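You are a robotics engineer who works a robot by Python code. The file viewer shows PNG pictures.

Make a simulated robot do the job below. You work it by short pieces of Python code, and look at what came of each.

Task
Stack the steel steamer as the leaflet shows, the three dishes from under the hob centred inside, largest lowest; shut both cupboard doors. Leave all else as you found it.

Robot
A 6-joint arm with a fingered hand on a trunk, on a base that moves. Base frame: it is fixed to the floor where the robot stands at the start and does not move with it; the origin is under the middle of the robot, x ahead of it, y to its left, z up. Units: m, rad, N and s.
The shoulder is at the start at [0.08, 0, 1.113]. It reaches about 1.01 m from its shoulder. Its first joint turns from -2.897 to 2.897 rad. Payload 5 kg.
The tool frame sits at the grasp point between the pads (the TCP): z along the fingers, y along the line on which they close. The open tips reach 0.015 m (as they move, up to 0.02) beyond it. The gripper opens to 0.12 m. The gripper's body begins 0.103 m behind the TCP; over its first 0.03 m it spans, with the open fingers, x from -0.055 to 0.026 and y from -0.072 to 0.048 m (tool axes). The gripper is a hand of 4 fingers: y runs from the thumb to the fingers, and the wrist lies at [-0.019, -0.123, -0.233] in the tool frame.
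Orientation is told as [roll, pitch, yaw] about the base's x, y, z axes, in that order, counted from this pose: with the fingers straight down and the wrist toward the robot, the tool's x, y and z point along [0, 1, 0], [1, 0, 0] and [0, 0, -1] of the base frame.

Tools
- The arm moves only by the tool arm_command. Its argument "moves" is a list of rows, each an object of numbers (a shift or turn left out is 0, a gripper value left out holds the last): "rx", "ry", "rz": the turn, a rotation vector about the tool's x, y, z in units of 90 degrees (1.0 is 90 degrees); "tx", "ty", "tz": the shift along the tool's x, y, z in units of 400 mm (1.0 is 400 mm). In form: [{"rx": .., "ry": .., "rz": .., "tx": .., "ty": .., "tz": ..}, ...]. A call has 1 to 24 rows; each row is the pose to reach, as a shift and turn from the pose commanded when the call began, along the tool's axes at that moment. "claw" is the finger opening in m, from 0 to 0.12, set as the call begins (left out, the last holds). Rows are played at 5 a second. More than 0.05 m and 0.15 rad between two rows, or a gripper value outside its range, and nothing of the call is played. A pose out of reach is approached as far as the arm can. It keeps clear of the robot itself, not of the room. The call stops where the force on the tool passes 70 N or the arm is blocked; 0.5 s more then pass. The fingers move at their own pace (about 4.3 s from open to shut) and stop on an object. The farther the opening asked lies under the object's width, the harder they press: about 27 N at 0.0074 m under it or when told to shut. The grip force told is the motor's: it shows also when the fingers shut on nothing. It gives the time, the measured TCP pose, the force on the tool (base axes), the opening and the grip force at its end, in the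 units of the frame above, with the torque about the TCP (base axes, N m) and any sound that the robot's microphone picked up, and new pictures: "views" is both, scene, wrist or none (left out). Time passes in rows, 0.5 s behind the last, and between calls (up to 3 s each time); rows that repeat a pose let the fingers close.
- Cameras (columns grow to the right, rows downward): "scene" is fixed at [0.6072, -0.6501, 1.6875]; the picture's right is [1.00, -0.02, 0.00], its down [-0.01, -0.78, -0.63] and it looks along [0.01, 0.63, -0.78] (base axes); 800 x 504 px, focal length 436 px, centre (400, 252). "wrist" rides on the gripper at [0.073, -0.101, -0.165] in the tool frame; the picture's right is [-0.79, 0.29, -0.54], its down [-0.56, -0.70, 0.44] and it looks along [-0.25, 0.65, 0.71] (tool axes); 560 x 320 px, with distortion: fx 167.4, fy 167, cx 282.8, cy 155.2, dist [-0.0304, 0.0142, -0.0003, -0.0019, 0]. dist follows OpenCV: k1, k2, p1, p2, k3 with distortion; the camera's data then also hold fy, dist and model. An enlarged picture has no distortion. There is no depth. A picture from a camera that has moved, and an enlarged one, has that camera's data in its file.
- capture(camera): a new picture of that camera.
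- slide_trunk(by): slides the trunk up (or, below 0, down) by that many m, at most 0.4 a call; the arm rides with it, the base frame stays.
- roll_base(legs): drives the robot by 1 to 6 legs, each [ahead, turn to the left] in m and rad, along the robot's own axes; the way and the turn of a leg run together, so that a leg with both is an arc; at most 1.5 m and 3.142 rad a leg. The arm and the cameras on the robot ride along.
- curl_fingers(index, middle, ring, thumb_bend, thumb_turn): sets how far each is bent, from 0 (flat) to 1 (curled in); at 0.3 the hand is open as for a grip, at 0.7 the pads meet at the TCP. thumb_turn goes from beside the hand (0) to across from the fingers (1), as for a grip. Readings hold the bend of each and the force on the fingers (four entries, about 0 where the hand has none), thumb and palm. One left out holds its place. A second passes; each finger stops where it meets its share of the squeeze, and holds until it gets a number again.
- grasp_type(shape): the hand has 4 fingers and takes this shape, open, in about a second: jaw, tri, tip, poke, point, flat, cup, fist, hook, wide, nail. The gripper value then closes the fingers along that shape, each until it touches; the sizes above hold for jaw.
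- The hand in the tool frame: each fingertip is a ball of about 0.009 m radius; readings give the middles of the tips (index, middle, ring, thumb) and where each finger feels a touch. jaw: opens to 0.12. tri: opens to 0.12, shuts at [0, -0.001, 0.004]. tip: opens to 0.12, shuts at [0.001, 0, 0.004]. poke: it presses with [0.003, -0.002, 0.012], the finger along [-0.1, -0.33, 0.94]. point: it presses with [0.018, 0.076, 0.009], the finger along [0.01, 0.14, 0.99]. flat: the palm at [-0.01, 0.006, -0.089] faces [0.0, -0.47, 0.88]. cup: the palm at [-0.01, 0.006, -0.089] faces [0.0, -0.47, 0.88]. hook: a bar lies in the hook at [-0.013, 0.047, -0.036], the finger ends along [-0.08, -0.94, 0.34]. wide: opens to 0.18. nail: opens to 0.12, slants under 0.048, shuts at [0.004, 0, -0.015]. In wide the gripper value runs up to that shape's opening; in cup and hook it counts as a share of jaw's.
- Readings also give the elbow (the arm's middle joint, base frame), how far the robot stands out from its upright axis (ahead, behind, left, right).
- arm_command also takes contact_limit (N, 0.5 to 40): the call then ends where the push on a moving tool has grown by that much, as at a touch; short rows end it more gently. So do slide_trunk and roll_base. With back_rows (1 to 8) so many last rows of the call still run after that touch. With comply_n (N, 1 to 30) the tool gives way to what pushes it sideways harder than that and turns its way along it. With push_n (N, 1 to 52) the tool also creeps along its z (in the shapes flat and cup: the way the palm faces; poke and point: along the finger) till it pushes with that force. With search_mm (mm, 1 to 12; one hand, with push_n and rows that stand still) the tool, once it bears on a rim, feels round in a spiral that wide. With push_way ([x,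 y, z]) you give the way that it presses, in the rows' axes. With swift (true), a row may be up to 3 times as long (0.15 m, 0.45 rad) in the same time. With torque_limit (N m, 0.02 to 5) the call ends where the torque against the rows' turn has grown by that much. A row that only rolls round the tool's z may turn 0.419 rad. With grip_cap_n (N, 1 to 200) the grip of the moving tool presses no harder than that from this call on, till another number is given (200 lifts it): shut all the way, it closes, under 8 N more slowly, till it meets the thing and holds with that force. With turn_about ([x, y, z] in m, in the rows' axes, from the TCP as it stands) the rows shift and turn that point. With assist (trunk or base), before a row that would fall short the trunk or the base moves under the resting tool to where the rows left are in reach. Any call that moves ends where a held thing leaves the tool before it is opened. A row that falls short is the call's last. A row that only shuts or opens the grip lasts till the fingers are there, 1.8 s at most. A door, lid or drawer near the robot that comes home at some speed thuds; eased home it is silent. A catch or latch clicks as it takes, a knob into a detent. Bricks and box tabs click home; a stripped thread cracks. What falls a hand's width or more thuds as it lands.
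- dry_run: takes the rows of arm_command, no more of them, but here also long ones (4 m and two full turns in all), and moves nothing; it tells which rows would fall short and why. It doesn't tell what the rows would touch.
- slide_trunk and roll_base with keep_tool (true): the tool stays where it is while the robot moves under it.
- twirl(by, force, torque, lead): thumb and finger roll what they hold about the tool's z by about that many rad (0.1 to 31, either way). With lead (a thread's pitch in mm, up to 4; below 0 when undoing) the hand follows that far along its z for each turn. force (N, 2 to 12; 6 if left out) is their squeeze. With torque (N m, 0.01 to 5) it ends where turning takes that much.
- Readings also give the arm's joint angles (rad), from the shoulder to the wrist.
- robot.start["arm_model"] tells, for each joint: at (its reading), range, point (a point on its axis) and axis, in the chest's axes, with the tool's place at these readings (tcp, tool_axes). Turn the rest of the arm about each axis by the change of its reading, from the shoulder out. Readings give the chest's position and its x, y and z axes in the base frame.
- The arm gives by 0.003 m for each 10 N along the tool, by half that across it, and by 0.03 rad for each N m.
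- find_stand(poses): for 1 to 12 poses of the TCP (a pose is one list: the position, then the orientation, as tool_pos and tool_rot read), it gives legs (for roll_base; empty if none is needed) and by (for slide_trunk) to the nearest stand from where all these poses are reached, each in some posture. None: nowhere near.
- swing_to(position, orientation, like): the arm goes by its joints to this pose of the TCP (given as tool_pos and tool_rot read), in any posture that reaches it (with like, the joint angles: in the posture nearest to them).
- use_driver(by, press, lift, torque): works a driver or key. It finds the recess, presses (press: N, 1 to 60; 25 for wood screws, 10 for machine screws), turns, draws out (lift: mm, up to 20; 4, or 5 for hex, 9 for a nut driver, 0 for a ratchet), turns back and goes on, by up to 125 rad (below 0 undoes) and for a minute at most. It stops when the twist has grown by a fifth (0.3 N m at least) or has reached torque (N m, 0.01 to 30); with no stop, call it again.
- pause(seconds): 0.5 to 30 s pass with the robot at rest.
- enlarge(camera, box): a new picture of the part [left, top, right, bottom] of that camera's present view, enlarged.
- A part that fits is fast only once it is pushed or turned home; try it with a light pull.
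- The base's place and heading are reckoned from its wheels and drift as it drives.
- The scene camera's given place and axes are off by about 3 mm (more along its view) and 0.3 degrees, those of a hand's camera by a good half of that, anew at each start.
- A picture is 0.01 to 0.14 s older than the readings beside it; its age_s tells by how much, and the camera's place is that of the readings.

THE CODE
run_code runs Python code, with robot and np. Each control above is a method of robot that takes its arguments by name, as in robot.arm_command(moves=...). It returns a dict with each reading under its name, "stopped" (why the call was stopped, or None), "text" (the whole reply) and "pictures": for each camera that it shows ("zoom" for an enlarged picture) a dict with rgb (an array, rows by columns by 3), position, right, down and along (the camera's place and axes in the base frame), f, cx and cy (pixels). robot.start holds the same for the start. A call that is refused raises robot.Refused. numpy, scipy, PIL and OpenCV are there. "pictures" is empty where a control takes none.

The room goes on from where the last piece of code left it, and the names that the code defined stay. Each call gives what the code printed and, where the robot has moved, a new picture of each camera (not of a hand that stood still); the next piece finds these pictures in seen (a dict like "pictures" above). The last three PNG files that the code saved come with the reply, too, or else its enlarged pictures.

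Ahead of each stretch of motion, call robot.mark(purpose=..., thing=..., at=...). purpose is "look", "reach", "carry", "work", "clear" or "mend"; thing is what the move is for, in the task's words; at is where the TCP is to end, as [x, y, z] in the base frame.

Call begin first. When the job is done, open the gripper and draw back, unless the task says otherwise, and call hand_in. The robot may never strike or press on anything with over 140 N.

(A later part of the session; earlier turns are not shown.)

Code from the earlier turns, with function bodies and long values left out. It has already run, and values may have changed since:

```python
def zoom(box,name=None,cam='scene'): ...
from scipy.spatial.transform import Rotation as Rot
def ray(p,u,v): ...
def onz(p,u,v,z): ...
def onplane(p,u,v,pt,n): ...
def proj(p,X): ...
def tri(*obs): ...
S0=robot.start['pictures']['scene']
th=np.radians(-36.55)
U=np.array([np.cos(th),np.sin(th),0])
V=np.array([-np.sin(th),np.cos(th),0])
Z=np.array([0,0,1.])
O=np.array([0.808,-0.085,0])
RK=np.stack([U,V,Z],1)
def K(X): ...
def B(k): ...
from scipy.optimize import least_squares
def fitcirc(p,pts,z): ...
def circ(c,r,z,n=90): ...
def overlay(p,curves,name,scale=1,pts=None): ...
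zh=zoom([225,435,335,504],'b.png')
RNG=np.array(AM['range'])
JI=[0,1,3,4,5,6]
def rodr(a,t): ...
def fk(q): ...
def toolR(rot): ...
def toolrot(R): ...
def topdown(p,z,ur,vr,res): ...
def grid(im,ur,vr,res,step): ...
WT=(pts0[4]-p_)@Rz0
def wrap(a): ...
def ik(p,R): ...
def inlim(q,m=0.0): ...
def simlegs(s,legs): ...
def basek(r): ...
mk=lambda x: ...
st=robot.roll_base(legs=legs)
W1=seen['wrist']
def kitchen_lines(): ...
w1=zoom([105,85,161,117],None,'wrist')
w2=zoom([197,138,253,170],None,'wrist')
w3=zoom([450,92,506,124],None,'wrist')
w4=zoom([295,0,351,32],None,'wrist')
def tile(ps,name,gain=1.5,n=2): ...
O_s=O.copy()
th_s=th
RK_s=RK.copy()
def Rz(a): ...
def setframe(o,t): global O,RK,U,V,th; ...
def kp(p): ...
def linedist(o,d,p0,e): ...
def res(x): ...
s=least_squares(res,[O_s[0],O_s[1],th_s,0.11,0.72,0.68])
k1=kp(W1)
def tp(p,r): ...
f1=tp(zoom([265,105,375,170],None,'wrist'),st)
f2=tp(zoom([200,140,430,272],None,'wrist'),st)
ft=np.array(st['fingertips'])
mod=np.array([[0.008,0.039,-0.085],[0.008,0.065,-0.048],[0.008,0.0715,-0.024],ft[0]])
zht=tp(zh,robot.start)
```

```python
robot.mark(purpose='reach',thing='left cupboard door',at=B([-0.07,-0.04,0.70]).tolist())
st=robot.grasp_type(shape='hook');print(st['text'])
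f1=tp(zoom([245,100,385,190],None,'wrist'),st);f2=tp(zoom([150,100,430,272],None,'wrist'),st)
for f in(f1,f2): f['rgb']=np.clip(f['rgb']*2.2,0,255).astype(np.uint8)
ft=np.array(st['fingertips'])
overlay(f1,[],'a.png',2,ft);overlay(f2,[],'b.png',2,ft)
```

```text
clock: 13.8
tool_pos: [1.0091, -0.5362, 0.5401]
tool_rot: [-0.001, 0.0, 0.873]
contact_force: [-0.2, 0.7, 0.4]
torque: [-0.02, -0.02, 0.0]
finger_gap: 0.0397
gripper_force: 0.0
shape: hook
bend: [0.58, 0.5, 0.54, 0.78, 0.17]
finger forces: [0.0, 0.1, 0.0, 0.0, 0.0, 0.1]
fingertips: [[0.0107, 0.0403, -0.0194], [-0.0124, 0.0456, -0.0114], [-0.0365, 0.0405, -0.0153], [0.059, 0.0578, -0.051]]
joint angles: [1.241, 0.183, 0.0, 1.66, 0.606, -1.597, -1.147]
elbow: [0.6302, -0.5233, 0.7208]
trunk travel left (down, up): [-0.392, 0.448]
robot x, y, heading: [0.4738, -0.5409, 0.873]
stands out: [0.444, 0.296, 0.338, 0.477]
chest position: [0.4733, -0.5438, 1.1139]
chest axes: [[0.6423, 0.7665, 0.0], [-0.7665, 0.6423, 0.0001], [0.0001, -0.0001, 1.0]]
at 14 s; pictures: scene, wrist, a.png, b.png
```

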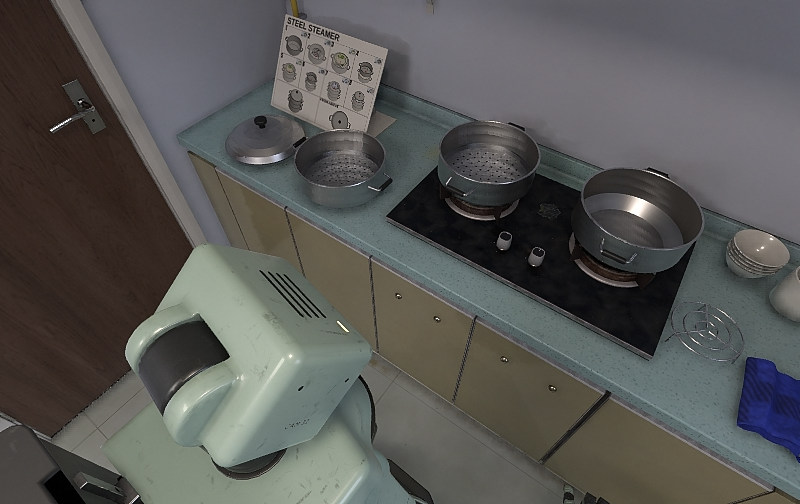

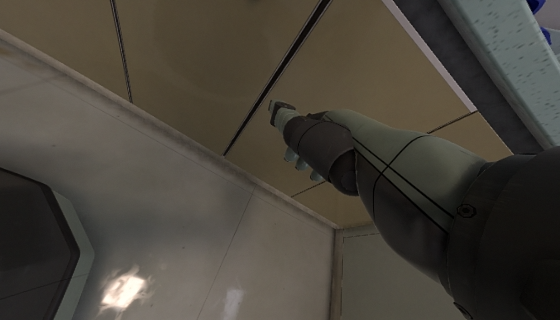

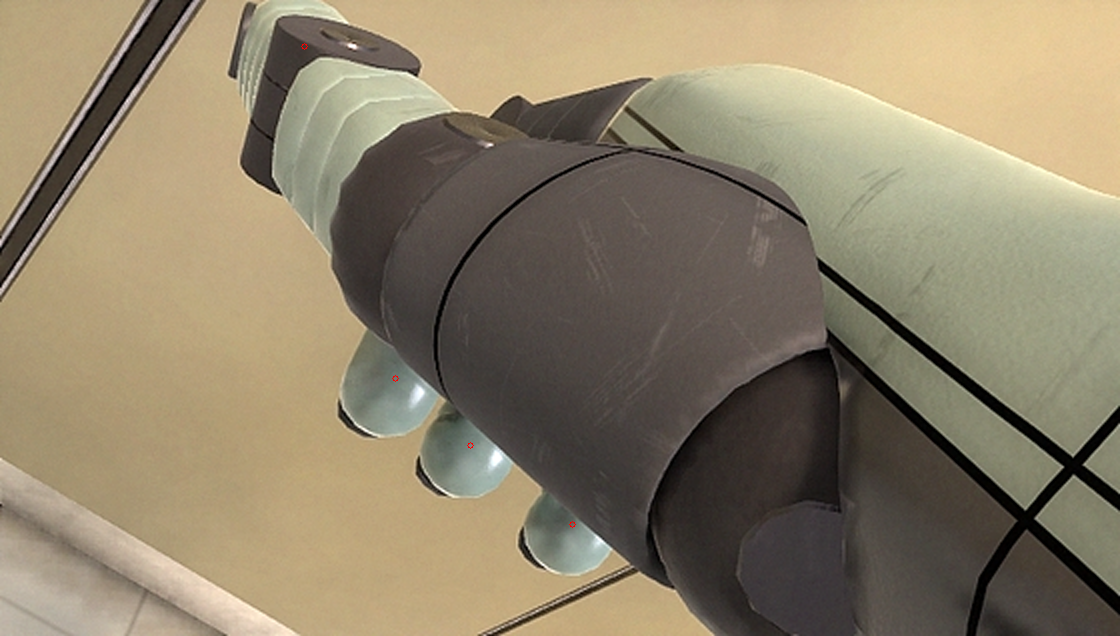

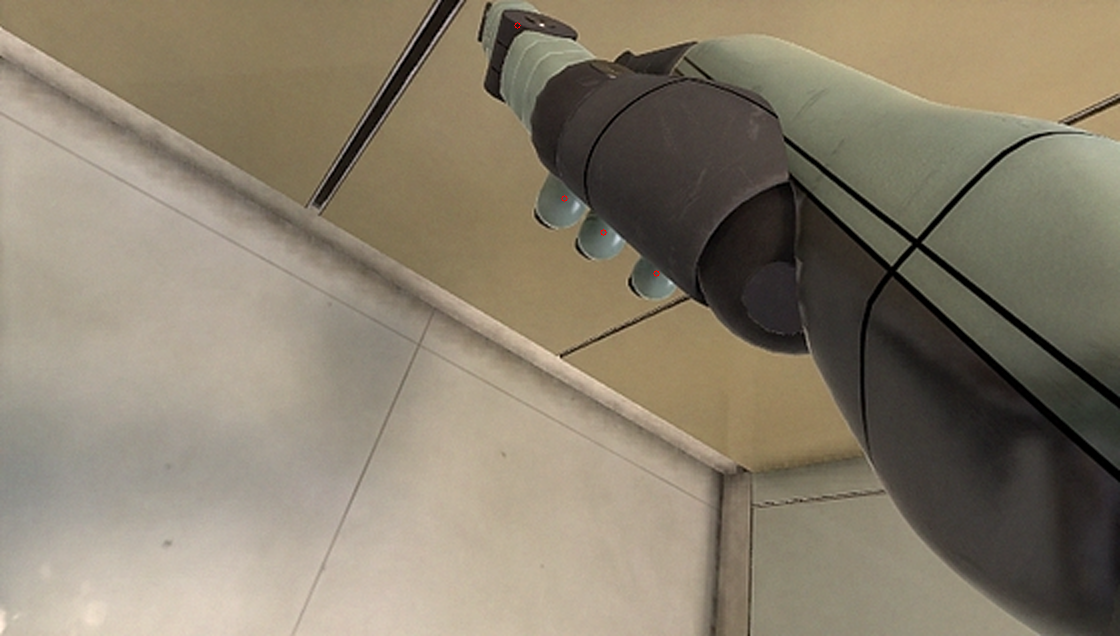

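```python
from scipy.spatial.transform import Slerp
from scipy.ndimage import gaussian_filter1d
D=np.radians
def ori(yaw,pitch,roll=0):
    # yaw: heading in kitchen (90=into the counter); pitch: tool z below horizontal (90=down); roll about tool z
    h=np.array([np.cos(D(yaw)),np.sin(D(yaw)),0]);z=h*np.cos(D(pitch))-Z*np.sin(D(pitch));y=h*np.sin(D(pitch))+Z*np.cos(D(pitch))
    return np.stack([np.cross(y,z),y,z],1)@Rz(D(roll))
def at(pt,R,off): return (np.array(pt,float)-R@np.array(off),R)
def meas(r=None):
    r=r or st;return K(r['tool_pos']),RK.T@toolR(r['tool_rot'])
def chest(r=None):
    r=r or st;A=np.array(r['chest axes']).T;u,_,vt=np.linalg.svd(A);return K(r['chest position']),RK.T@(u@vt)
def tipsk(r=None):
    r=r or st;p,R=meas(r);return p+np.array(r['fingertips'])@R.T
def ang(A,Bm): return np.linalg.norm(Rot.from_matrix(A.T@Bm).as_rotvec())
def path(wps,dp=0.045,da=0.135,smooth=0.0,ease=True,start=None):
    w=[start or CMD]+list(wps);s=[0];ww=[w[0]]
    for b in w[1:]:
        d=max(np.linalg.norm(b[0]-ww[-1][0])/dp,ang(ww[-1][1],b[1])/da)
        if d>1e-6: s.append(s[-1]+d);ww.append(b)
    if len(ww)<2: return [ww[0]]
    s=np.array(s);t=np.linspace(0,s[-1],600)
    P=np.stack([np.interp(t,s,[x[0][i] for x in ww]) for i in range(3)],1)
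    Q=Slerp(s,Rot.from_matrix([x[1] for x in ww]))(t).as_quat()
    for i in range(1,len(Q)):
        if Q[i]@Q[i-1]<0: Q[i]*=-1
    if smooth>0:
        X=np.c_[P,Q];Xp=np.vstack([2*X[0]-X[:0:-1],X,2*X[-1]-X[-2::-1]])
        X=gaussian_filter1d(Xp,smooth/(t[1]-t[0]),axis=0)[599:1199];P=X[:,:3];Q=X[:,3:]
    Rr=Rot.from_quat(Q)
    ds=np.maximum(np.linalg.norm(np.diff(P,axis=0),axis=1)/dp,(Rr[:-1].inv()*Rr[1:]).magnitude()/da);c=np.r_[0,np.cumsum(ds+1e-9)]
    n=1
    while True:
        wgt=np.ones(n)
        if ease and n>=3: wgt[0]=0.55;wgt[-1]=0.4
        if ease and n>=6: wgt[-2]=0.8
        if wgt.sum()>=c[-1]: break
        n+=1
    sc=np.minimum(np.cumsum(wgt)/wgt.sum()*c[-1],c[-1])
    Ro=Slerp(c,Rr)(sc).as_matrix()
    return [(np.array([np.interp(x,c,P[:,i]) for i in range(3)]),Ro[j]) for j,x in enumerate(sc)]
def rows(ps,base=None):
    p0,Rb=base or CMD;out=[]
    for p,R in ps:
        t=Rb.T@(p-p0)/0.4;r=Rot.from_matrix(Rb.T@R).as_rotvec()/(np.pi/2)
        out.append(dict(rx=float(r[0]),ry=float(r[1]),rz=float(r[2]),tx=float(t[0]),ty=float(t[1]),tz=float(t[2])))
    return out
def show(r=None):
    r=r or st;p,R=meas(r)
    print('t',r['clock'],'stop:',r['stopped'],'| p',p,'err mm',np.round((p-CMD[0])*1000,1),'deg',np.round(np.degrees(Rot.from_matrix(R@CMD[1].T).as_rotvec()),2),'F',np.round(np.array(r['contact_force'])@RK,1),'T',np.round(np.array(r['torque'])@RK,2),'gap',r['finger_gap'],'grip',r['gripper_force'],'ff',r['finger forces'],'q',r['joint angles'],'chest z',r['chest position'][2])
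    known=('clock','tool_pos','tool_rot','contact_force','torque','finger_gap','gripper_force','shape','bend','finger forces','fingertips','joint angles','elbow','trunk travel','robot x','stands out','chest ')
    for l in r['text'].split('\n'):
        if not l.startswith(known) and not l.startswith('at '): print('   >',l)
def play(ps,**kw):
    global CMD,st
    n=int(np.ceil(len(ps)/24));m=int(np.ceil(len(ps)/n))
    for i in range(0,len(ps),m):
        ch=ps[i:i+m];st=robot.arm_command(moves=rows(ch),**kw);kw.pop('claw',None)
        CMD=ch[-1];show()
        p,R=meas()
        if st['stopped'] or np.linalg.norm(p-CMD[0])>0.012 or 'push_n' in kw or 'comply_n' in kw:
            CMD=(p,R)
            if st['stopped'] or i+m<len(ps): return False
    return True
def mark(purpose,thing,p): robot.mark(purpose=purpose,thing=thing,at=[float(x) for x in B(p)])
CMD=meas()
# collision model
DOOR={'L':0.0,'R':0.0}
def sdbox(X,lo,hi):
    lo=np.array(lo);hi=np.array(hi);q=np.abs(X-(lo+hi)/2)-(hi-lo)/2
    return np.linalg.norm(np.maximum(q,0),axis=1)+np.minimum(q.max(1),0)
def sdtube(X,c,r0,r1,z0,z1):
    r=np.linalg.norm(X[:,:2]-np.array(c[:2]),axis=1);return sdbox(np.c_[r,X[:,2]],[r0,z0],[r1,z1])
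HINGE={'L':np.array([-0.335,0.005,0]),'R':np.array([0.335,0.005,0])}
def doorT(side,a,X):
    return HINGE[side]+(np.array(X)-HINGE[side])@Rz(D(-a if side=='L' else a)).T
OBS={'top':lambda X:sdbox(X,[-1.15,-0.014,0.76],[1.6,0.6,0.81]),'wall':lambda X:0.58-X[:,1],'lwall':lambda X:X[:,0]+1.15,
 'rail':lambda X:sdbox(X,[-1.15,0.048,0.69],[1.03,0.066,0.76]),
 'cabL':lambda X:sdbox(X,[-1.15,0,0],[-0.325,0.6,0.721]),'cabR':lambda X:sdbox(X,[0.325,0,0],[1.1,0.6,0.721]),
 'doorL':lambda X:sdbox(doorT('L',-DOOR['L'],X),[-0.337,0,0.11],[-0.002,0.018,0.721]),
 'doorR':lambda X:sdbox(doorT('R',-DOOR['R'],X),[0.002,0,0.11],[0.337,0.018,0.721]),
 'pot':lambda X:sdtube(X,(0.209,0.33),0.127,0.133,0.81,0.98),'T2':lambda X:sdtube(X,(-0.178,0.327),0.127,0.133,0.81,0.965),'T1':lambda X:sdtube(X,(-0.555,0.148),0.127,0.133,0.8,0.885),
 'knobs':lambda X:sdbox(X,[-0.06,0.12,0.8],[0.09,0.19,0.85]),
 'bowls':lambda X:sdtube(X,(0.49,0.46),-1,0.06,0.8,0.89),'jug':lambda X:sdtube(X,(0.64,0.42),-1,0.08,0.8,1.0)}
def seg(a,b,r0,r1,n):
    t=np.linspace(0,1,n)[:,None];return np.c_[np.array(a)*(1-t)+np.array(b)*t,r0*(1-t)+r1*t]
def handpts(gap=0.12):
    S=[];y=gap/2+0.009
    for x,dz in ((0.008,0),(-0.014,0.001),(-0.036,-0.004)):
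        kn=np.array([x,0.039,-0.083+dz]);tip=np.array([x,y,0.004+dz-max(0,y-0.069)*0.6]);d=tip-kn;nrm=np.array([0,d[2],-d[1]])/np.linalg.norm(d)
        pip=kn+d*0.49+nrm*0.007;dip=kn+d*0.76+nrm*0.0065
        S+=[seg(kn,pip,0.013,0.0105,6),seg(pip,dip,0.0105,0.009,5),seg(dip,tip,0.009,0.009,5)]
    tb=np.array([0.005,-0.03,-0.095]);tt=np.array([0,-y-0.001,0.003-max(0,y-0.069)*0.6])
    S+=[seg(tb,tb+(tt-tb)*0.42,0.018,0.014,5),seg(tb+(tt-tb)*0.42,tt,0.012,0.0095,9)]
    for x in (0.006,-0.016,-0.038): S.append(seg([x,0.03,-0.088],[x,-0.045,-0.135],0.016,0.022,6))
    S.append(seg([-0.019,-0.06,-0.15],WT,0.036,0.05,5));S.append(np.array([[*WT,0.062],[0.073,-0.101,-0.165,0.025]]));S.append(seg([0.073,-0.11,-0.175],[0,-0.095,-0.195],0.018,0.018,4))
    return np.vstack(S)
def check(ps,q=None,ch=None,gap=0.12,extra=None,skip=(),verbose=True,doors=None,dz=0):
    q=np.array(st['joint angles']) if q is None else q;cp,cR=ch or chest();cp=cp+Z*dz;H=handpts(gap);out=[]
    if extra is not None: H=np.vstack([H,extra])
    for i,(p,R) in enumerate(ps):
        if doors is not None: DOOR.update(doors[i])
        sols=ik(cR.T@(p-cp),cR.T@R)
        if not sols:
            if verbose: print(i,p,'UNREACHABLE')
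            out.append((None,-1,-1));continue
        qn=min(sols,key=lambda s:np.abs(wrap(s-q)).sum());step=np.abs(qn-q).max();q=qn
        _,_,pts,_=fk(q);arm=np.vstack([seg(pts[1],pts[2],0.065,0.06,8),seg(pts[3],pts[4],0.05,0.05,7)])
        Hc=np.c_[(H[:,:3]@R.T+p-cp)@cR,H[:,3]];al=np.vstack([arm,Hc])
        col=(sdbox(al[2:,:3],[-0.29,-0.09,-2],[-0.13,0.09,1])-al[2:,3]).min()
        col=min(col,(sdtube(al[:,:3],(0,0),-1,0.3,-3,0.17-cp[2])-al[:,3]).min())
        X=al[:,:3]@cR.T+cp;ds={k:(f(X)-al[:,3]).min() for k,f in OBS.items() if k not in skip};ks=sorted(ds,key=ds.get)[:2]
        lim=min(min(q[j]-RNG[j,0],RNG[j,1]-q[j]) for j in JI)
        out.append((q,min(col,ds[ks[0]]),lim,step))
        if verbose: print(i,np.round(p,3),np.round(q[JI],2),'lim %.2f step %.2f self %.3f'%(lim,step,col),' '.join('%s %.3f'%(k,ds[k]) for k in ks))
    return out
MT=[-0.014,0.069,0.005]
def doorpose(side,a,yawd,pitch,v,z,u0=0.065):
    sg=-1 if side=='L' else 1
    return at(doorT(side,a,[sg*u0,v,z]),ori(90+sg*yawd,pitch),MT)
pre=doorpose('L',0,0,25,-0.03,0.735)
ps=path([at([0.17,-0.06,0.66],ori(90,55),MT),pre],smooth=1.5);o=check(ps)
SW=[(0,0,25,0.018,0.735),(0,0,27,0.035,0.73),(0,0,32,0.035,0.721),(5,5,38,0.034,0.718),(12,10,50,0.034,0.712),(25,17,62,0.034,0.705),(45,25,68,0.036,0.70),(65,35,70,0.04,0.70),(80,45,70,0.042,0.70),(92,50,70,0.044,0.70)]
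o2=check([doorpose('L',*s_) for s_ in SW],q=o[-1][0],doors=[{'L':s_[0]} for s_ in SW])
o2=check([doorpose('R',*s_) for s_ in SW],q=o[-1][0],doors=[{'R':s_[0]} for s_ in SW]);DOOR.update(L=0,R=0)
```

```text
0 [ 0.4   -0.239  0.547] [ 1.23  0.13  1.72  0.65 -1.58 -1.13] lim 0.43 step 0.06 self 0.155 cabR 0.161 doorR 0.170
1 [ 0.362 -0.221  0.559] [ 1.2   0.05  1.82  0.72 -1.54 -1.1 ] lim 0.46 step 0.10 self 0.153 cabR 0.143 doorR 0.144
2 [ 0.325 -0.202  0.571] [ 1.16 -0.03  1.91  0.78 -1.49 -1.08] lim 0.52 step 0.09 self 0.149 doorR 0.125 cabR 0.125
3 [ 0.288 -0.184  0.582] [ 1.12 -0.12  1.98  0.84 -1.41 -1.07] lim 0.58 step 0.08 self 0.145 doorR 0.108 cabR 0.110
4 [ 0.25  -0.166  0.594] [ 1.06 -0.2   2.04  0.9  -1.31 -1.07] lim 0.52 step 0.10 self 0.129 doorR 0.092 cabR 0.101
5 [ 0.212 -0.148  0.606] [ 0.98 -0.28  2.09  0.96 -1.2  -1.08] lim 0.47 step 0.12 self 0.109 doorR 0.076 cabR 0.107
6 [ 0.174 -0.132  0.617] [ 0.88 -0.35  2.12  1.02 -1.05 -1.1 ] lim 0.44 step 0.14 self 0.083 doorR 0.063 top 0.105
7 [ 0.134 -0.118  0.628] [ 0.75 -0.43  2.14  1.09 -0.88 -1.14] lim 0.43 step 0.17 self 0.053 doorR 0.051 top 0.088
8 [ 0.094 -0.106  0.637] [ 0.58 -0.49  2.14  1.17 -0.67 -1.21] lim 0.43 step 0.21 self 0.020 doorR 0.043 top 0.074
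9 [ 0.053 -0.095  0.646] [ 0.37 -0.53  2.12  1.32 -0.42 -1.33] lim 0.45 step 0.25 self -0.010 doorR 0.037 doorL 0.057
10 [ 0.012 -0.085  0.655] [ 0.13 -0.54  2.08  1.81 -0.16 -1.81] lim 0.49 step 0.49 self -0.025 doorR 0.031 doorL 0.032
11 [-0.03  -0.075  0.664] [-0.13 -0.52  2.02  0.52  0.19 -0.52] lim 0.54 step 1.29 self -0.017 doorL 0.026 doorR 0.030
12 [-0.063 -0.068  0.671] [-0.3  -0.48  1.97  0.81  0.37 -0.82] lim 0.60 step 0.31 self 0.003 doorL 0.024 top 0.026
13 [-0.079 -0.064  0.675] [-0.38 -0.46  1.93  0.86  0.46 -0.88] lim 0.63 step 0.09 self 0.016 top 0.021 doorL 0.024
0 [-0.079 -0.016  0.675] [-0.31 -0.34  1.86  0.81  0.38 -0.84] lim 0.70 step 0.11 self 0.054 top 0.004 doorL 0.005
1 [-0.079 -0.001  0.671] [-0.3  -0.31  1.86  0.91  0.33 -0.93] lim 0.71 step 0.10 self 0.065 top 0.004 rail 0.004
2 [-0.079 -0.006  0.665] [-0.3  -0.33  1.92  1.32  0.28 -1.34] lim 0.65 step 0.41 self 0.060 doorL -0.000 rail 0.004
3 [-0.081 -0.035  0.667] [-0.44 -0.37  2.04  1.78  0.5  -1.8 ] lim 0.53 step 0.46 self 0.048 doorL -0.002 top 0.014
4 [-0.088 -0.076  0.671] [-0.59 -0.39  2.21  2.12  0.87 -2.13] lim 0.35 step 0.37 self 0.052 doorL -0.004 top 0.028
5 [-0.11  -0.139  0.677] [-0.84 -0.35  2.35  2.17  1.38 -2.17] lim 0.21 step 0.51 self 0.081 doorL -0.005 top 0.072
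6 [-0.163 -0.218  0.679] [-1.21 -0.23  2.34  2.03  1.87 -2.02] lim 0.14 step 0.49 self 0.130 doorL -0.008 top 0.144
7 [-0.239 -0.271  0.681] [-1.42  0.    2.14  1.91  2.2  -1.9 ] lim -0.19 step 0.33 self 0.148 doorL -0.006 top 0.198
8 [-0.309 -0.292  0.681] [-1.46  0.22  1.86  1.9   2.35 -1.75] lim -0.35 step 0.28 self 0.150 doorL -0.005 top 0.224
9 [-0.365 -0.298  0.681] [-1.47  0.38  1.62  1.96  2.41 -1.6 ] lim -0.40 step 0.24 self 0.152 doorL -0.004 top 0.234
0 [ 0.051 -0.016  0.675] [ 0.25 -0.34  1.86 -0.81  0.38  0.83] lim 0.70 step 1.71 self 0.052 top 0.004 doorR 0.005
1 [ 0.051 -0.001  0.671] [ 0.23 -0.31  1.86 -0.91  0.33  0.93] lim 0.71 step 0.10 self 0.064 top 0.004 rail 0.004
2 [ 0.051 -0.006  0.665] [ 0.23 -0.33  1.92 -1.32  0.27  1.34] lim 0.65 step 0.41 self 0.058 doorR -0.000 rail 0.004
3 [ 0.054 -0.037  0.667] [ 0.37 -0.37  2.03 -1.78  0.5   1.8 ] lim 0.53 step 0.46 self 0.046 doorR -0.002 top 0.013
4 [ 0.061 -0.08   0.671] [ 0.52 -0.38  2.21 -2.13  0.87  2.14] lim 0.35 step 0.37 self 0.049 doorR -0.004 top 0.027
5 [ 0.083 -0.147  0.677] [ 0.77 -0.35  2.35 -2.18  1.37  2.17] lim 0.22 step 0.50 self 0.077 doorR -0.005 top 0.072
6 [ 0.137 -0.23   0.679] [ 1.13 -0.23  2.34 -2.04  1.86  2.03] lim 0.15 step 0.49 self 0.126 doorR -0.007 top 0.144
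7 [ 0.216 -0.287  0.681] [ 1.33 -0.    2.14 -1.92  2.18  1.91] lim -0.18 step 0.33 self 0.149 doorR -0.005 top 0.198
8 [ 0.289 -0.311  0.681] [ 1.38  0.22  1.87 -1.9   2.34  1.76] lim -0.33 step 0.28 self 0.153 doorR -0.004 top 0.224
9 [ 0.347 -0.32   0.681] [ 1.39  0.37  1.63 -1.96  2.39  1.61] lim -0.39 step 0.23 self 0.156 doorR -0.004 top 0.234
at 14 s; pictures: none, as the robot has not moved
```

```python
SW=[(0,0,25,0.018,0.735),(0,0,27,0.035,0.73),(0,0,32,0.035,0.721),(5,5,37,0.035,0.718),(12,10,45,0.036,0.713),(25,15,55,0.038,0.708),(45,18,60,0.043,0.704),(65,20,60,0.046,0.702),(80,20,60,0.048,0.702),(92,20,60,0.048,0.702)]
for dz in (0.11,0.18):
    print(dz)
    ps=path([at([0.17,-0.06,0.68],ori(90,45),MT),pre],smooth=1.5);o=check(ps,dz=dz)
    o2=check([doorpose('L',*s_) for s_ in SW],q=o[-1][0],doors=[{'L':s_[0]} for s_ in SW],dz=dz);DOOR.update(L=0,R=0)
```

```text
0.11
0 [ 0.4   -0.239  0.547] [ 1.23  0.13  1.4   0.68 -1.32 -1.34] lim 0.68 step 0.27 self 0.155 cabR 0.161 doorR 0.170
1 [ 0.363 -0.22   0.561] [ 1.21  0.04  1.5   0.79 -1.3  -1.35] lim 0.71 step 0.11 self 0.152 cabR 0.142 doorR 0.143
2 [ 0.326 -0.201  0.574] [ 1.19 -0.05  1.58  0.9  -1.26 -1.37] lim 0.75 step 0.11 self 0.149 doorR 0.124 cabR 0.124
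3 [ 0.29  -0.182  0.587] [ 1.15 -0.13  1.64  1.02 -1.2  -1.41] lim 0.81 step 0.12 self 0.145 doorR 0.107 cabR 0.109
4 [ 0.253 -0.163  0.6  ] [ 1.1  -0.2   1.68  1.14 -1.12 -1.46] lim 0.88 step 0.12 self 0.131 doorR 0.091 cabR 0.100
5 [ 0.215 -0.145  0.613] [ 1.03 -0.27  1.7   1.28 -1.04 -1.54] lim 0.87 step 0.14 self 0.114 doorR 0.076 cabR 0.105
6 [ 0.177 -0.128  0.624] [ 0.92 -0.33  1.71  1.43 -0.93 -1.64] lim 0.83 step 0.15 self 0.093 doorR 0.063 top 0.098
7 [ 0.137 -0.114  0.635] [ 0.79 -0.38  1.71  1.61 -0.81 -1.78] lim 0.77 step 0.18 self 0.069 doorR 0.052 top 0.082
8 [ 0.097 -0.102  0.644] [ 0.61 -0.42  1.7   1.85 -0.67 -1.97] lim 0.73 step 0.24 self 0.043 doorR 0.044 top 0.068
9 [ 0.055 -0.092  0.652] [ 0.39 -0.44  1.68  2.21 -0.54 -2.28] lim 0.65 step 0.36 self 0.020 doorR 0.038 top 0.056
10 [ 0.013 -0.083  0.659] [ 0.13 -0.45  1.65  2.76 -0.47 -2.79] lim 0.10 step 0.55 self 0.011 doorR 0.032 doorL 0.034
11 [-0.029 -0.074  0.666] [-0.12 -0.42  1.61 -2.97 -0.53  2.98] lim -0.11 step 5.77 self 0.020 doorL 0.027 doorR 0.031
12 [-0.062 -0.067  0.672] [-0.3  -0.38  1.56 -2.69 -0.64  2.72] lim 0.18 step 0.28 self 0.038 doorL 0.025 top 0.025
13 [-0.079 -0.064  0.675] [-0.38 -0.36  1.53 -2.59 -0.7   2.63] lim 0.27 step 0.09 self 0.050 top 0.021 doorL 0.024
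0 [-0.079 -0.016  0.675] [-0.31 -0.26  1.46 -2.67 -0.64  2.7 ] lim 0.19 step 0.10 self 0.087 top 0.004 doorL 0.005
1 [-0.079 -0.001  0.671] [-0.3  -0.23  1.46 -2.66 -0.58  2.68] lim 0.21 step 0.06 self 0.096 top 0.004 rail 0.004
2 [-0.079 -0.006  0.665] [-0.3  -0.26  1.54 -2.51 -0.47  2.54] lim 0.35 step 0.14 self 0.085 doorL -0.000 rail 0.004
3 [-0.081 -0.033  0.666] [-0.43 -0.32  1.65 -1.98 -0.54  2.04] lim 0.83 step 0.53 self 0.068 doorL -0.002 top 0.014
4 [-0.087 -0.07   0.668] [-0.6  -0.37  1.81 -1.51 -0.73  1.62] lim 0.76 step 0.47 self 0.057 doorL -0.003 top 0.028
5 [-0.105 -0.133  0.673] [-0.86 -0.42  1.98 -1.23 -1.11  1.42] lim 0.59 step 0.37 self 0.064 doorL -0.004 top 0.070
6 [-0.15  -0.214  0.674] [-1.26 -0.4   2.03 -1.17 -1.56  1.51] lim 0.44 step 0.46 self 0.114 doorL -0.004 top 0.140
7 [-0.218 -0.276  0.672] [-1.55 -0.24  1.9  -1.18 -1.88  1.6 ] lim 0.12 step 0.32 self 0.146 doorL -0.005 top 0.200
8 [-0.28  -0.307  0.672] [-1.65 -0.09  1.77 -1.18 -1.98  1.63] lim 0.03 step 0.15 self 0.146 doorL -0.004 top 0.230
9 [-0.336 -0.32   0.672] [-1.68  0.05  1.61 -1.17 -2.    1.65] lim 0.01 step 0.15 self 0.144 doorL -0.004 top 0.243
0.18
0 [ 0.4   -0.239  0.547] [ 1.23  0.18  1.12  0.74 -1.15 -1.49] lim 0.86 step 0.54 self 0.157 cabR 0.161 doorR 0.170
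1 [ 0.363 -0.22   0.561] [ 1.21  0.09  1.23  0.85 -1.15 -1.52] lim 0.86 step 0.11 self 0.154 cabR 0.142 doorR 0.143
2 [ 0.326 -0.201  0.574] [ 1.19  0.    1.32  0.97 -1.13 -1.56] lim 0.88 step 0.12 self 0.151 doorR 0.124 cabR 0.124
3 [ 0.29  -0.182  0.587] [ 1.15 -0.08  1.37  1.1  -1.09 -1.61] lim 0.92 step 0.13 self 0.147 doorR 0.107 cabR 0.109
4 [ 0.253 -0.163  0.6  ] [ 1.1  -0.15  1.41  1.24 -1.05 -1.68] lim 0.96 step 0.14 self 0.141 doorR 0.091 cabR 0.100
5 [ 0.215 -0.145  0.613] [ 1.03 -0.21  1.43  1.4  -0.99 -1.78] lim 0.95 step 0.16 self 0.127 doorR 0.076 cabR 0.105
6 [ 0.177 -0.128  0.624] [ 0.92 -0.26  1.43  1.59 -0.92 -1.9 ] lim 0.89 step 0.18 self 0.110 doorR 0.063 top 0.098
7 [ 0.137 -0.114  0.635] [ 0.79 -0.3   1.43  1.8  -0.84 -2.05] lim 0.85 step 0.21 self 0.091 doorR 0.052 top 0.082
8 [ 0.097 -0.102  0.644] [ 0.61 -0.33  1.41  2.07 -0.75 -2.26] lim 0.75 step 0.27 self 0.071 doorR 0.044 top 0.068
9 [ 0.055 -0.092  0.652] [ 0.39 -0.35  1.39  2.43 -0.68 -2.54] lim 0.43 step 0.36 self 0.054 doorR 0.038 top 0.056
10 [ 0.013 -0.083  0.659] [ 0.13 -0.35  1.35  2.87 -0.66 -2.91] lim -0.01 step 0.44 self 0.048 doorR 0.032 doorL 0.034
11 [-0.029 -0.074  0.666] [-0.12 -0.32  1.3  -3.01 -0.73  3.03] lim -0.15 step 5.94 self 0.060 doorL 0.027 doorR 0.031
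12 [-0.062 -0.067  0.672] [-0.3  -0.28  1.24 -2.78 -0.83  2.84] lim 0.08 step 0.23 self 0.079 doorL 0.025 top 0.025
13 [-0.079 -0.064  0.675] [-0.38 -0.25  1.21 -2.7  -0.89  2.77] lim 0.17 step 0.08 self 0.091 top 0.021 doorL 0.024
0 [-0.079 -0.016  0.675] [-0.31 -0.15  1.12 -2.78 -0.85  2.83] lim 0.09 step 0.10 self 0.129 top 0.004 doorL 0.005
1 [-0.079 -0.001  0.671] [-0.3  -0.13  1.12 -2.77 -0.79  2.83] lim 0.09 step 0.06 self 0.137 top 0.004 rail 0.004
2 [-0.079 -0.006  0.665] [-0.3  -0.17  1.22 -2.69 -0.66  2.76] lim 0.17 step 0.14 self 0.121 doorL -0.000 rail 0.004
3 [-0.081 -0.033  0.666] [-0.43 -0.24  1.37 -2.25 -0.65  2.36] lim 0.61 step 0.44 self 0.096 doorL -0.002 top 0.014
4 [-0.087 -0.07   0.668] [-0.6  -0.31  1.55 -1.73 -0.74  1.92] lim 0.84 step 0.52 self 0.077 doorL -0.003 top 0.028
5 [-0.105 -0.133  0.673] [-0.86 -0.38  1.74 -1.33 -1.05  1.64] lim 0.77 step 0.41 self 0.074 doorL -0.004 top 0.070
6 [-0.15  -0.214  0.674] [-1.26 -0.37  1.8  -1.18 -1.49  1.69] lim 0.52 step 0.44 self 0.116 doorL -0.004 top 0.140
7 [-0.218 -0.276  0.672] [-1.55 -0.22  1.68 -1.13 -1.8   1.8 ] lim 0.21 step 0.31 self 0.146 doorL -0.005 top 0.200
8 [-0.28  -0.307  0.672] [-1.65 -0.07  1.54 -1.11 -1.89  1.83] lim 0.11 step 0.15 self 0.146 doorL -0.004 top 0.230
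9 [-0.336 -0.32   0.672] [-1.68  0.07  1.38 -1.09 -1.91  1.86] lim 0.10 step 0.16 self 0.143 doorL -0.004 top 0.243
at 14 s; pictures: none, as the robot has not moved
```

```python
def doorpose(side,a,yawd,pitch,v,z,u0=0.075):
    sg=-1 if side=='L' else 1
    return at(doorT(side,a,[sg*u0,v,z]),ori(90+sg*yawd,pitch),MT)
def trunk(by,**kw):
    global st,CMD
    z0=st['chest position'][2];st=robot.slide_trunk(by=float(by),**kw)
    if not kw.get('keep_tool'): CMD=(CMD[0]+Z*(st['chest position'][2]-z0),CMD[1])
    show()
def shape(s):
    global st
    st=robot.grasp_type(shape=s);show();print(st['fingertips'])
pre=doorpose('R',0,0,25,-0.03,0.735)
mark('reach','right cupboard door',doorpose('R',0,0,32,0.035,0.721)[0])
shape('jaw');trunk(0.09)
ps=path([at([0.22,-0.075,0.70],ori(90,48),MT),pre],smooth=1.5);o=check(ps)
print(robot.dry_run(moves=rows(ps))['text'])
if min(x[1] for x in o)>0.015: play(ps,claw=0.12)
print(tipsk())
```

```text
t 14.7 stop: None | p [ 0.42   -0.2493  0.5399] err mm [-0.1  0.  -0.2] deg [0. 0. 0.] F [-1.6  0.1  0.4] T [-0.03  0.01  0.01] gap 0.1144 grip 0.1 ff [0.1, 0.1, 0.1, 0.0, 0.1, 0.1] q [1.241, 0.183, 0.0, 1.658, 0.606, -1.597, -1.147] chest z 1.1139
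[[0.0079, 0.0642, 0.0052], [-0.0139, 0.0676, 0.0052], [-0.0347, 0.067, 0.0002], [0.0072, -0.0637, 0.0036]]
t 16.4 stop: None | p [ 0.4213 -0.2497  0.6307] err mm [ 1.2 -0.4  1. ] deg [0. 0. 0.] F [-0.4  0.1  0. ] T [-0.    0.05 -0.03] gap 0.1136 grip 0.1 ff [0.0, 0.0, 0.1, 0.0, 0.0, 0.1] q [1.241, 0.183, 0.0, 1.656, 0.606, -1.595, -1.147] chest z 1.2035
0 [ 0.4   -0.238  0.632] [ 1.23  0.13  1.7   0.67 -1.56 -1.15] lim 0.45 step 0.06 self 0.155 cabR 0.160 doorR 0.169
1 [ 0.364 -0.218  0.637] [ 1.22  0.04  1.77  0.78 -1.49 -1.16] lim 0.52 step 0.11 self 0.152 cabR 0.140 doorR 0.142
2 [ 0.328 -0.198  0.642] [ 1.2  -0.05  1.82  0.89 -1.41 -1.2 ] lim 0.60 step 0.11 self 0.148 doorR 0.122 cabR 0.122
3 [ 0.292 -0.178  0.646] [ 1.17 -0.14  1.85  1.02 -1.31 -1.25] lim 0.70 step 0.12 self 0.144 doorR 0.104 cabR 0.106
4 [ 0.255 -0.158  0.651] [ 1.12 -0.21  1.86  1.15 -1.2  -1.34] lim 0.71 step 0.13 self 0.129 doorR 0.088 cabR 0.096
5 [ 0.218 -0.138  0.656] [ 1.04 -0.28  1.84  1.3  -1.08 -1.45] lim 0.72 step 0.15 self 0.112 doorR 0.073 top 0.085
6 [ 0.181 -0.12   0.66 ] [ 0.94 -0.34  1.82  1.47 -0.96 -1.59] lim 0.75 step 0.18 self 0.092 doorR 0.059 top 0.067
7 [ 0.144 -0.102  0.665] [ 0.8  -0.38  1.77  1.7  -0.84 -1.79] lim 0.78 step 0.23 self 0.071 doorR 0.046 top 0.051
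8 [ 0.106 -0.084  0.669] [ 0.62 -0.39  1.71  2.01 -0.73 -2.06] lim 0.76 step 0.31 self 0.052 doorR 0.035 top 0.037
9 [ 0.076 -0.071  0.673] [ 0.45 -0.39  1.65  2.32 -0.68 -2.35] lim 0.54 step 0.31 self 0.044 top 0.026 doorR 0.027
10 [ 0.061 -0.064  0.675] [ 0.37 -0.38  1.61  2.49 -0.67 -2.51] lim 0.38 step 0.17 self 0.044 top 0.021 doorR 0.024
would fall short: row 8, 9, 10, 11 (row 8: the arm would meet the robot's body; short by 0.025 m and 0.07 rad; the last pose is in reach with the trunk moved by 0.1 m; with assist the robot looks for a place from which the rows are in reach)
fingertips at the last pose, as now bent (base frame): [[0.855, -0.139, 0.735], [0.873, -0.151, 0.736], [0.887, -0.167, 0.739], [0.824, -0.191, 0.612]]
t 18.4 stop: None | p [ 0.1677 -0.1151  0.6613] err mm [106.7 -51.4 -13.3] deg [-17.33  -0.3   -0.36] F [-0.5  0.1 -0.2] T [ 0.02  0.01 -0.01] gap 0.114 grip 0.1 ff [0.1, 0.0, 0.0, 0.0, 0.0, 0.0] q [0.888, -0.36, 0.0, 1.808, 1.546, -0.911, -1.658] chest z 1.2035
   > out of reach, approached as far as the arm can: row 8 (row 8: the arm would meet the robot's body; short by 0.025 m and 0.07 rad)
   > joints allow a turn about the tool's z of: [0.0, -2.269]
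[[ 0.1598 -0.066   0.7084]
 [ 0.1822 -0.0642  0.7091]
 [ 0.203  -0.0685  0.7124]
 [ 0.1672 -0.1595  0.609 ]]
at 18 s; pictures: scene, wrist
```

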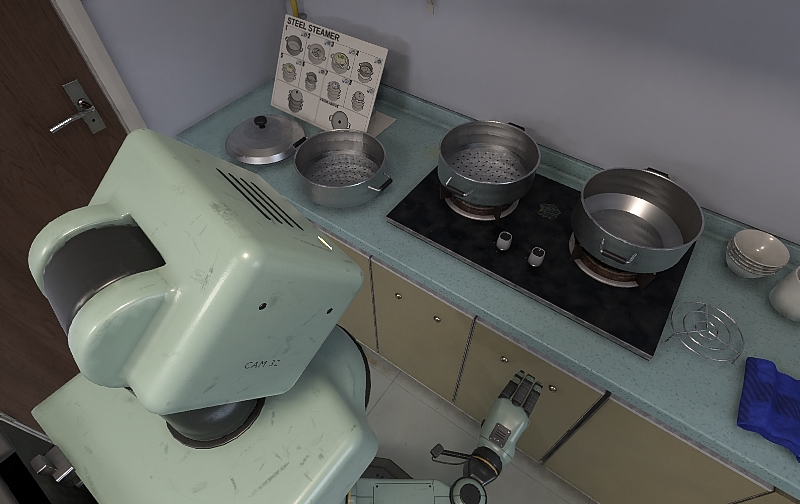

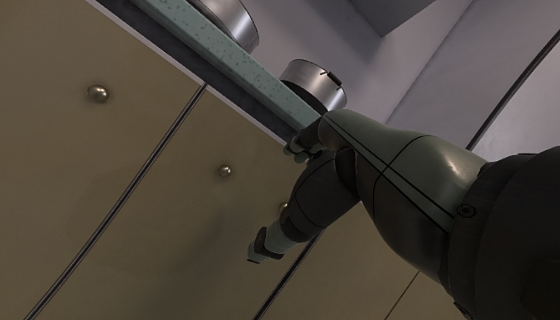

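```python
W2=kp(seen['wrist']);S2=kp(seen['scene']);st2=st
def posek(q):
    cp,cR=chest();p,R,_,_=fk(q);return cp+cR@p,cR@R
qc=np.array(st['joint angles'])
print(posek(qc)[0]-meas()[0],ang(posek(qc)[1],meas()[1]))
for q1 in (0.0,0.3,0.6,0.9,1.1,1.3):
    out=[]
    for q2 in (-0.2,-0.24,-0.28,-0.32,-0.36,-0.42,-0.5,-0.6,-0.8,-1.0):
        q=qc.copy();q[0]=q1;q[1]=q2
        t=robot.dry_run(moves=rows([posek(q)]))['text']
        if 'would fall short' in t: out.append((q2,t[:110]));break
    print(q1,out)
hz=kp(zoom([330,0,560,130],None,'wrist'));pz=kp(zoom([180,0,380,114],None,'wrist'));hs=kp(zoom([470,355,570,418]))
tile([hz,pz],'a.png',1.5,1)
def pk(p,X): return proj(p,X)
overlay(hs,[],'b.png',1,tipsk())
```

```text
[-0.0017  0.0006  0.0012] 0.002437451252854328
0.0 [(-0.2, "would fall short: row 1 (row 1: the arm would meet the robot's body; short by 0.374 m and 0.89 rad; another po")]
0.3 [(-0.2, "would fall short: row 1 (row 1: the arm would meet the robot's body; short by 0.251 m and 0.611 rad; another p")]
0.6 [(-0.2, "would fall short: row 1 (row 1: the arm would meet the robot's body; short by 0.131 m and 0.332 rad; another p")]
0.9 [(-0.42, "would fall short: row 1 (row 1: the arm would meet the robot's body; short by 0.037 m and 0.07 rad; the last p")]
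1.1 [(-0.5, "would fall short: row 1 (row 1: the arm would meet the robot's body; short by 0.088 m and 0.244 rad; another p")]
1.3 [(-0.5, "would fall short: row 1 (row 1: the arm would meet the robot's body; short by 0.138 m and 0.436 rad; another p")]
tile 560 318
at 23 s; pictures: scene, wrist, a.png, b.png
```

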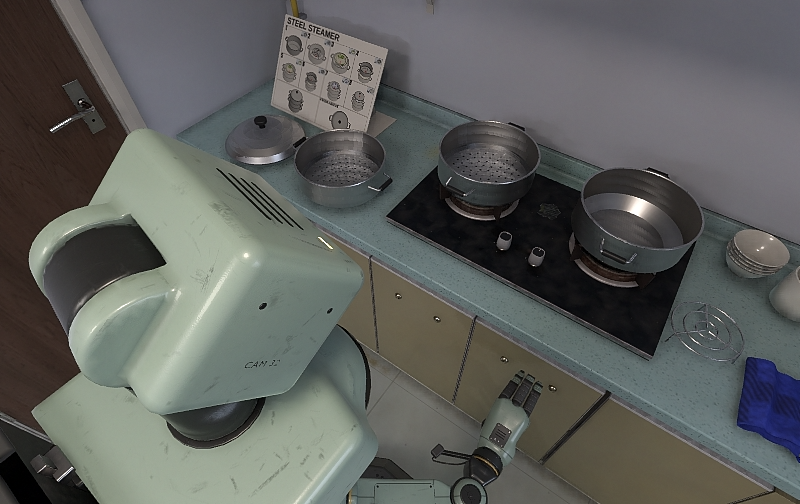

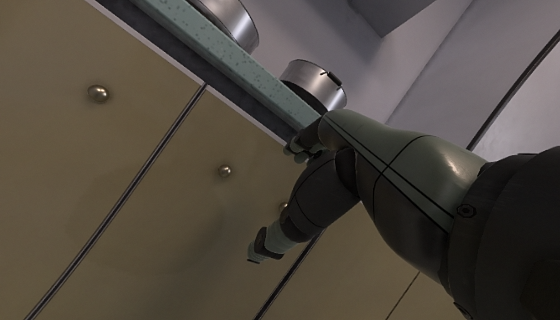

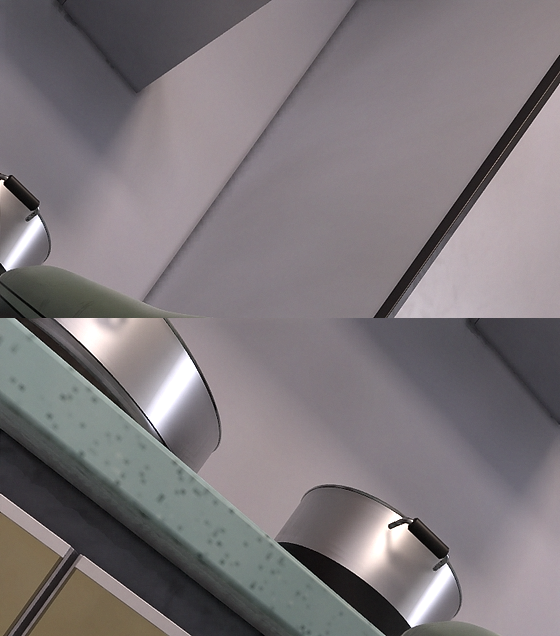

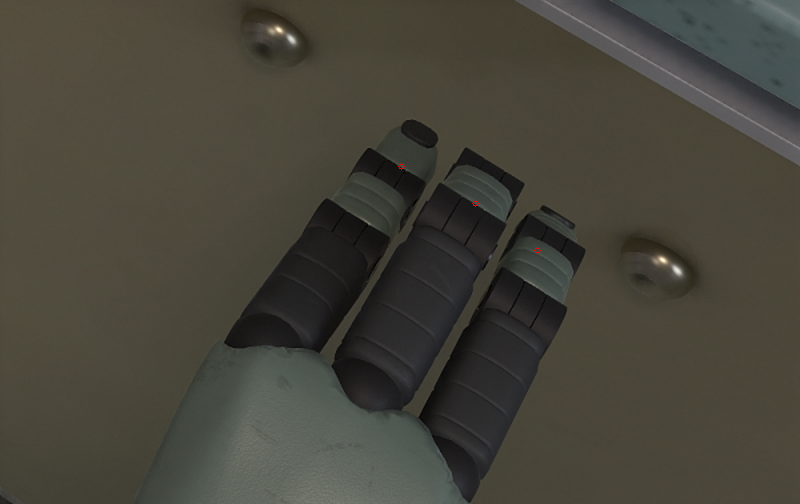

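```python
import re
def dry(ps,base=None):
    t=robot.dry_run(moves=rows(ps,base))['text'];return t.split('\nfingertips')[0]
for q1 in (0.0,0.3,0.6,0.9,1.2,1.5,-0.3,-0.6,-0.9):
    qs=[];q=qc.copy();q[1]=-0.05;qs.append(q.copy())
    for x in np.linspace(qc[0],q1,7)[1:]: q[0]=x;qs.append(q.copy())
    for x in np.linspace(-0.12,-0.44 if abs(q1)<1 else -0.9,17): q[1]=x;qs.append(q.copy())
    t=dry([posek(q) for q in qs]);m=re.search(r'row (\d+)',t)
    print(q1,qs[int(m.group(1))-1][:2] if m else None,t[t.find('('):][:90])
for v in (0.585,0.5):
    print('hood corner',onplane(hz,138,92,[0,v,0],np.array([0,1.,0])),onplane(hz,47,0,[0,v,0],np.array([0,1.,0])))
c_=onplane(hz,138,92,[0,0.585,0],np.array([0,1.,0]));print(onplane(hz,272,0,c_,np.array([1.,0,0])))
```

```text
0.0 [ 0.   -0.32] (row 18: the arm would meet the robot's body; short by 0.009 m and 0.017 rad; the last pos
0.3 [ 0.3 -0.3] (row 17: the arm would meet the robot's body; short by 0.009 m and 0.017 rad; the last pos
0.6 [ 0.6 -0.3] (row 17: the arm would meet the robot's body; short by 0.004 m and 0.0 rad; the last pose 
0.9 [ 0.9  -0.38] (row 21: the arm would meet the robot's body; short by 0.014 m and 0.017 rad; the last pos
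1.2 [ 1.2    -0.8025] (row 22: the arm would meet the robot's body; short by 0.012 m and 0.017 rad; another post
1.5 [ 1.5    -0.8025] (row 22: the arm can't take that pose from this posture; short by 0.007 m and 0.0 rad; ano
-0.3 [-0.3 -0.3] (row 17: the arm would meet the robot's body; short by 0.01 m and 0.017 rad; the last pose
-0.6 [-0.6  -0.32] (row 18: the arm would meet the robot's body; short by 0.015 m and 0.017 rad; the last pos
-0.9 [-0.9  -0.38] (row 21: the arm would meet the robot's body; short by 0.012 m and 0.017 rad; the last pos
hood corner [0.4028 0.585  1.578 ] [0.1108 0.585  1.5565]
hood corner [0.3734 0.5    1.4938] [0.1094 0.5    1.4743]
[0.4028 0.3016 1.5763]
at 26 s; pictures: scene, wrist
```

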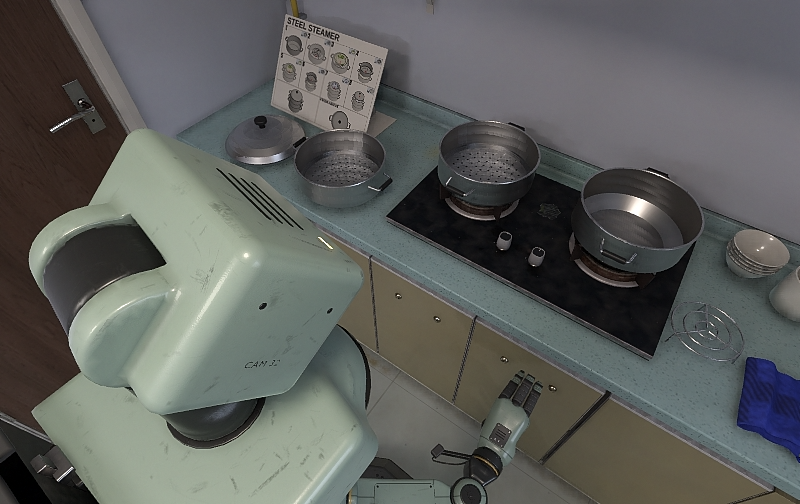

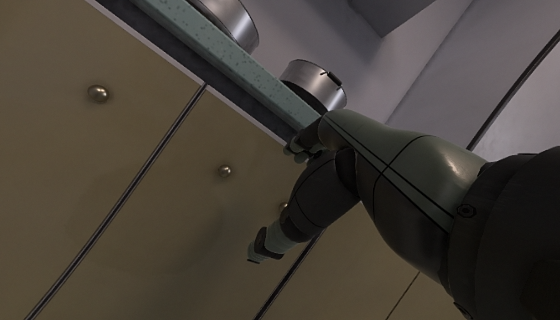

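```python
OBS['hood']=lambda X:sdbox(X,[-0.42,0.05,1.55],[0.42,0.6,2.2])
def q2min(q1): return np.interp(abs(q1),[0,0.6,0.9,1.05,1.2],[-0.28,-0.28,-0.35,-0.42,-0.72])
def margin(q): return min(min(min(q[j]-RNG[j,0],RNG[j,1]-q[j]) for j in JI),q[1]-q2min(q[0]))
def check(ps,q=None,ch=None,gap=0.12,extra=None,skip=(),verbose=True,doors=None,dz=0):
    q=np.array(st['joint angles']) if q is None else q;cp,cR=ch or chest();cp=cp+Z*dz;H=handpts(gap);out=[];D0=dict(DOOR)
    if extra is not None: H=np.vstack([H,extra])
    for i,(p,R) in enumerate(ps):
        if doors is not None: DOOR.update(doors[i])
        sols=ik(cR.T@(p-cp),cR.T@R)
        if not sols:
            if verbose: print(i,p,'UNREACHABLE')
            out.append((q,-1,-1,0));continue
        qn=min(sols,key=lambda s:np.abs(wrap(s-q)).sum());step=np.abs(qn-q).max();q=qn
        _,_,pts,_=fk(q);arm=np.vstack([seg(pts[1],pts[2],0.065,0.06,8),seg(pts[3],pts[4],0.05,0.05,7)])
        Hc=np.c_[(H[:,:3]@R.T+p-cp)@cR,H[:,3]];al=np.vstack([arm,Hc])
        col=(sdbox(Hc[:,:3],[-0.29,-0.1,-2],[-0.09,0.1,1])-Hc[:,3]).min()
        col=min(col,(sdtube(al[:,:3],(0,0),-1,0.3,-3,0.19-cp[2])-al[:,3]).min())
        X=al[:,:3]@cR.T+cp;ds={k:(f(X)-al[:,3]).min() for k,f in OBS.items() if k not in skip};ds['self']=col;ks=sorted(ds,key=ds.get)[:2]
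        lim=margin(q);out.append((q,ds[ks[0]],lim,step))
        if verbose: print(i,np.round(p,3),np.round(q[JI],2),'lim %.2f step %.2f'%(lim,step),' '.join('%s %.3f'%(k,ds[k]) for k in ks))
    DOOR.update(D0)
    return out
def doorpose(side,a,yawd,pitch,v,z):
    sg=-1 if side=='L' else 1
    return at(doorT(side,a,[sg*0.09,v,z]),ori(90+sg*yawd,pitch),MT)
MT=[-0.014,0.0676,0.005]
SW=[(0,0,25,-0.02,0.735),(0,0,25,0.018,0.735),(0,0,27,0.035,0.73),(0,0,32,0.035,0.721),(5,5,37,0.035,0.718),(12,12,45,0.035,0.713),(18,18,50,0.035,0.71),(25,22,55,0.036,0.708),(35,24,58,0.04,0.706),(45,24,60,0.043,0.704),(65,22,60,0.046,0.702),(80,20,60,0.048,0.702),(92,20,60,0.048,0.702)]
for dz in (0.10,0.13):
    o2=check([doorpose('R',*s_) for s_ in SW],doors=[{'R':s_[0]} for s_ in SW],dz=dz)
print(st['fingertips'],st['bend'])
```

```text
0 [ 0.076 -0.053  0.676] [ 0.41 -0.19  1.12  2.6  -0.95 -2.7 ] lim 0.09 step 1.05 top 0.015 doorR 0.016
1 [ 0.076 -0.015  0.676] [ 0.35 -0.11  1.05  2.67 -0.91 -2.75] lim 0.17 step 0.08 top 0.003 doorR 0.006
2 [ 0.076 -0.     0.672] [ 0.33 -0.09  1.05  2.67 -0.85 -2.75] lim 0.19 step 0.06 top 0.003 rail 0.003
3 [ 0.076 -0.005  0.666] [ 0.33 -0.13  1.16  2.58 -0.72 -2.66] lim 0.15 step 0.13 doorR 0.001 rail 0.003
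4 [ 0.078 -0.032  0.667] [ 0.46 -0.19  1.3   2.18 -0.73 -2.32] lim 0.09 step 0.40 doorR -0.000 top 0.011
5 [ 0.086 -0.07   0.669] [ 0.63 -0.24  1.46  1.68 -0.87 -1.91] lim 0.05 step 0.49 doorR -0.002 top 0.023
6 [ 0.096 -0.099  0.67 ] [ 0.76 -0.24  1.53  1.46 -1.07 -1.76] lim 0.08 step 0.23 doorR -0.002 top 0.038
7 [ 0.109 -0.13   0.673] [ 0.87 -0.24  1.61  1.3  -1.24 -1.68] lim 0.11 step 0.17 doorR -0.002 top 0.059
8 [ 0.126 -0.167  0.674] [ 1.   -0.24  1.65  1.22 -1.4  -1.68] lim 0.15 step 0.16 doorR -0.001 top 0.089
9 [ 0.147 -0.203  0.675] [ 1.13 -0.24  1.68  1.17 -1.53 -1.7 ] lim 0.35 step 0.13 doorR -0.001 top 0.121
10 [ 0.204 -0.262  0.673] [ 1.39 -0.16  1.6   1.14 -1.73 -1.79] lim 0.27 step 0.26 doorR -0.004 top 0.177
11 [ 0.258 -0.291  0.673] [ 1.5  -0.06  1.5   1.12 -1.8  -1.82] lim 0.20 step 0.11 doorR -0.003 top 0.206
12 [ 0.308 -0.304  0.673] [ 1.54  0.07  1.36  1.11 -1.83 -1.85] lim 0.18 step 0.14 doorR -0.003 top 0.218
0 [ 0.076 -0.053  0.676] [ 0.41 -0.12  0.93  2.63 -1.05 -2.77] lim 0.16 step 1.11 top 0.015 doorR 0.016
1 [ 0.076 -0.015  0.676] [ 0.35 -0.03  0.84  2.71 -1.03 -2.82] lim 0.16 step 0.09 top 0.003 doorR 0.006
2 [ 0.076 -0.     0.672] [ 0.33 -0.01  0.84  2.71 -0.97 -2.82] lim 0.15 step 0.06 top 0.003 rail 0.003
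3 [ 0.076 -0.005  0.666] [ 0.33 -0.07  0.98  2.64 -0.82 -2.75] lim 0.21 step 0.15 doorR 0.001 rail 0.003
4 [ 0.078 -0.032  0.667] [ 0.46 -0.14  1.14  2.26 -0.79 -2.44] lim 0.14 step 0.37 doorR -0.000 top 0.011
5 [ 0.086 -0.07   0.669] [ 0.63 -0.2   1.33  1.76 -0.89 -2.03] lim 0.09 step 0.50 doorR -0.002 top 0.023
6 [ 0.096 -0.099  0.67 ] [ 0.76 -0.2   1.41  1.51 -1.07 -1.86] lim 0.11 step 0.25 doorR -0.002 top 0.038
7 [ 0.109 -0.13   0.673] [ 0.87 -0.21  1.49  1.33 -1.22 -1.77] lim 0.13 step 0.17 doorR -0.002 top 0.059
8 [ 0.126 -0.167  0.674] [ 1.   -0.22  1.54  1.24 -1.37 -1.76] lim 0.18 step 0.15 doorR -0.001 top 0.089
9 [ 0.147 -0.203  0.675] [ 1.13 -0.22  1.57  1.18 -1.5  -1.78] lim 0.37 step 0.13 doorR -0.001 top 0.121
10 [ 0.204 -0.262  0.673] [ 1.39 -0.14  1.49  1.12 -1.7  -1.87] lim 0.31 step 0.26 doorR -0.004 top 0.177
11 [ 0.258 -0.291  0.673] [ 1.5  -0.03  1.38  1.1  -1.76 -1.9 ] lim 0.24 step 0.11 doorR -0.003 top 0.206
12 [ 0.308 -0.304  0.673] [ 1.54  0.1   1.23  1.09 -1.79 -1.94] lim 0.22 step 0.15 doorR -0.003 top 0.218
[[0.0078, 0.0679, 0.0045], [-0.0146, 0.0696, 0.0056], [-0.0354, 0.0691, 0.0003], [0.0005, -0.0686, 0.0024]] [0.3, 0.3, 0.3, 0.34, 0.97]
at 26 s; pictures: none, as the robot has not moved
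```

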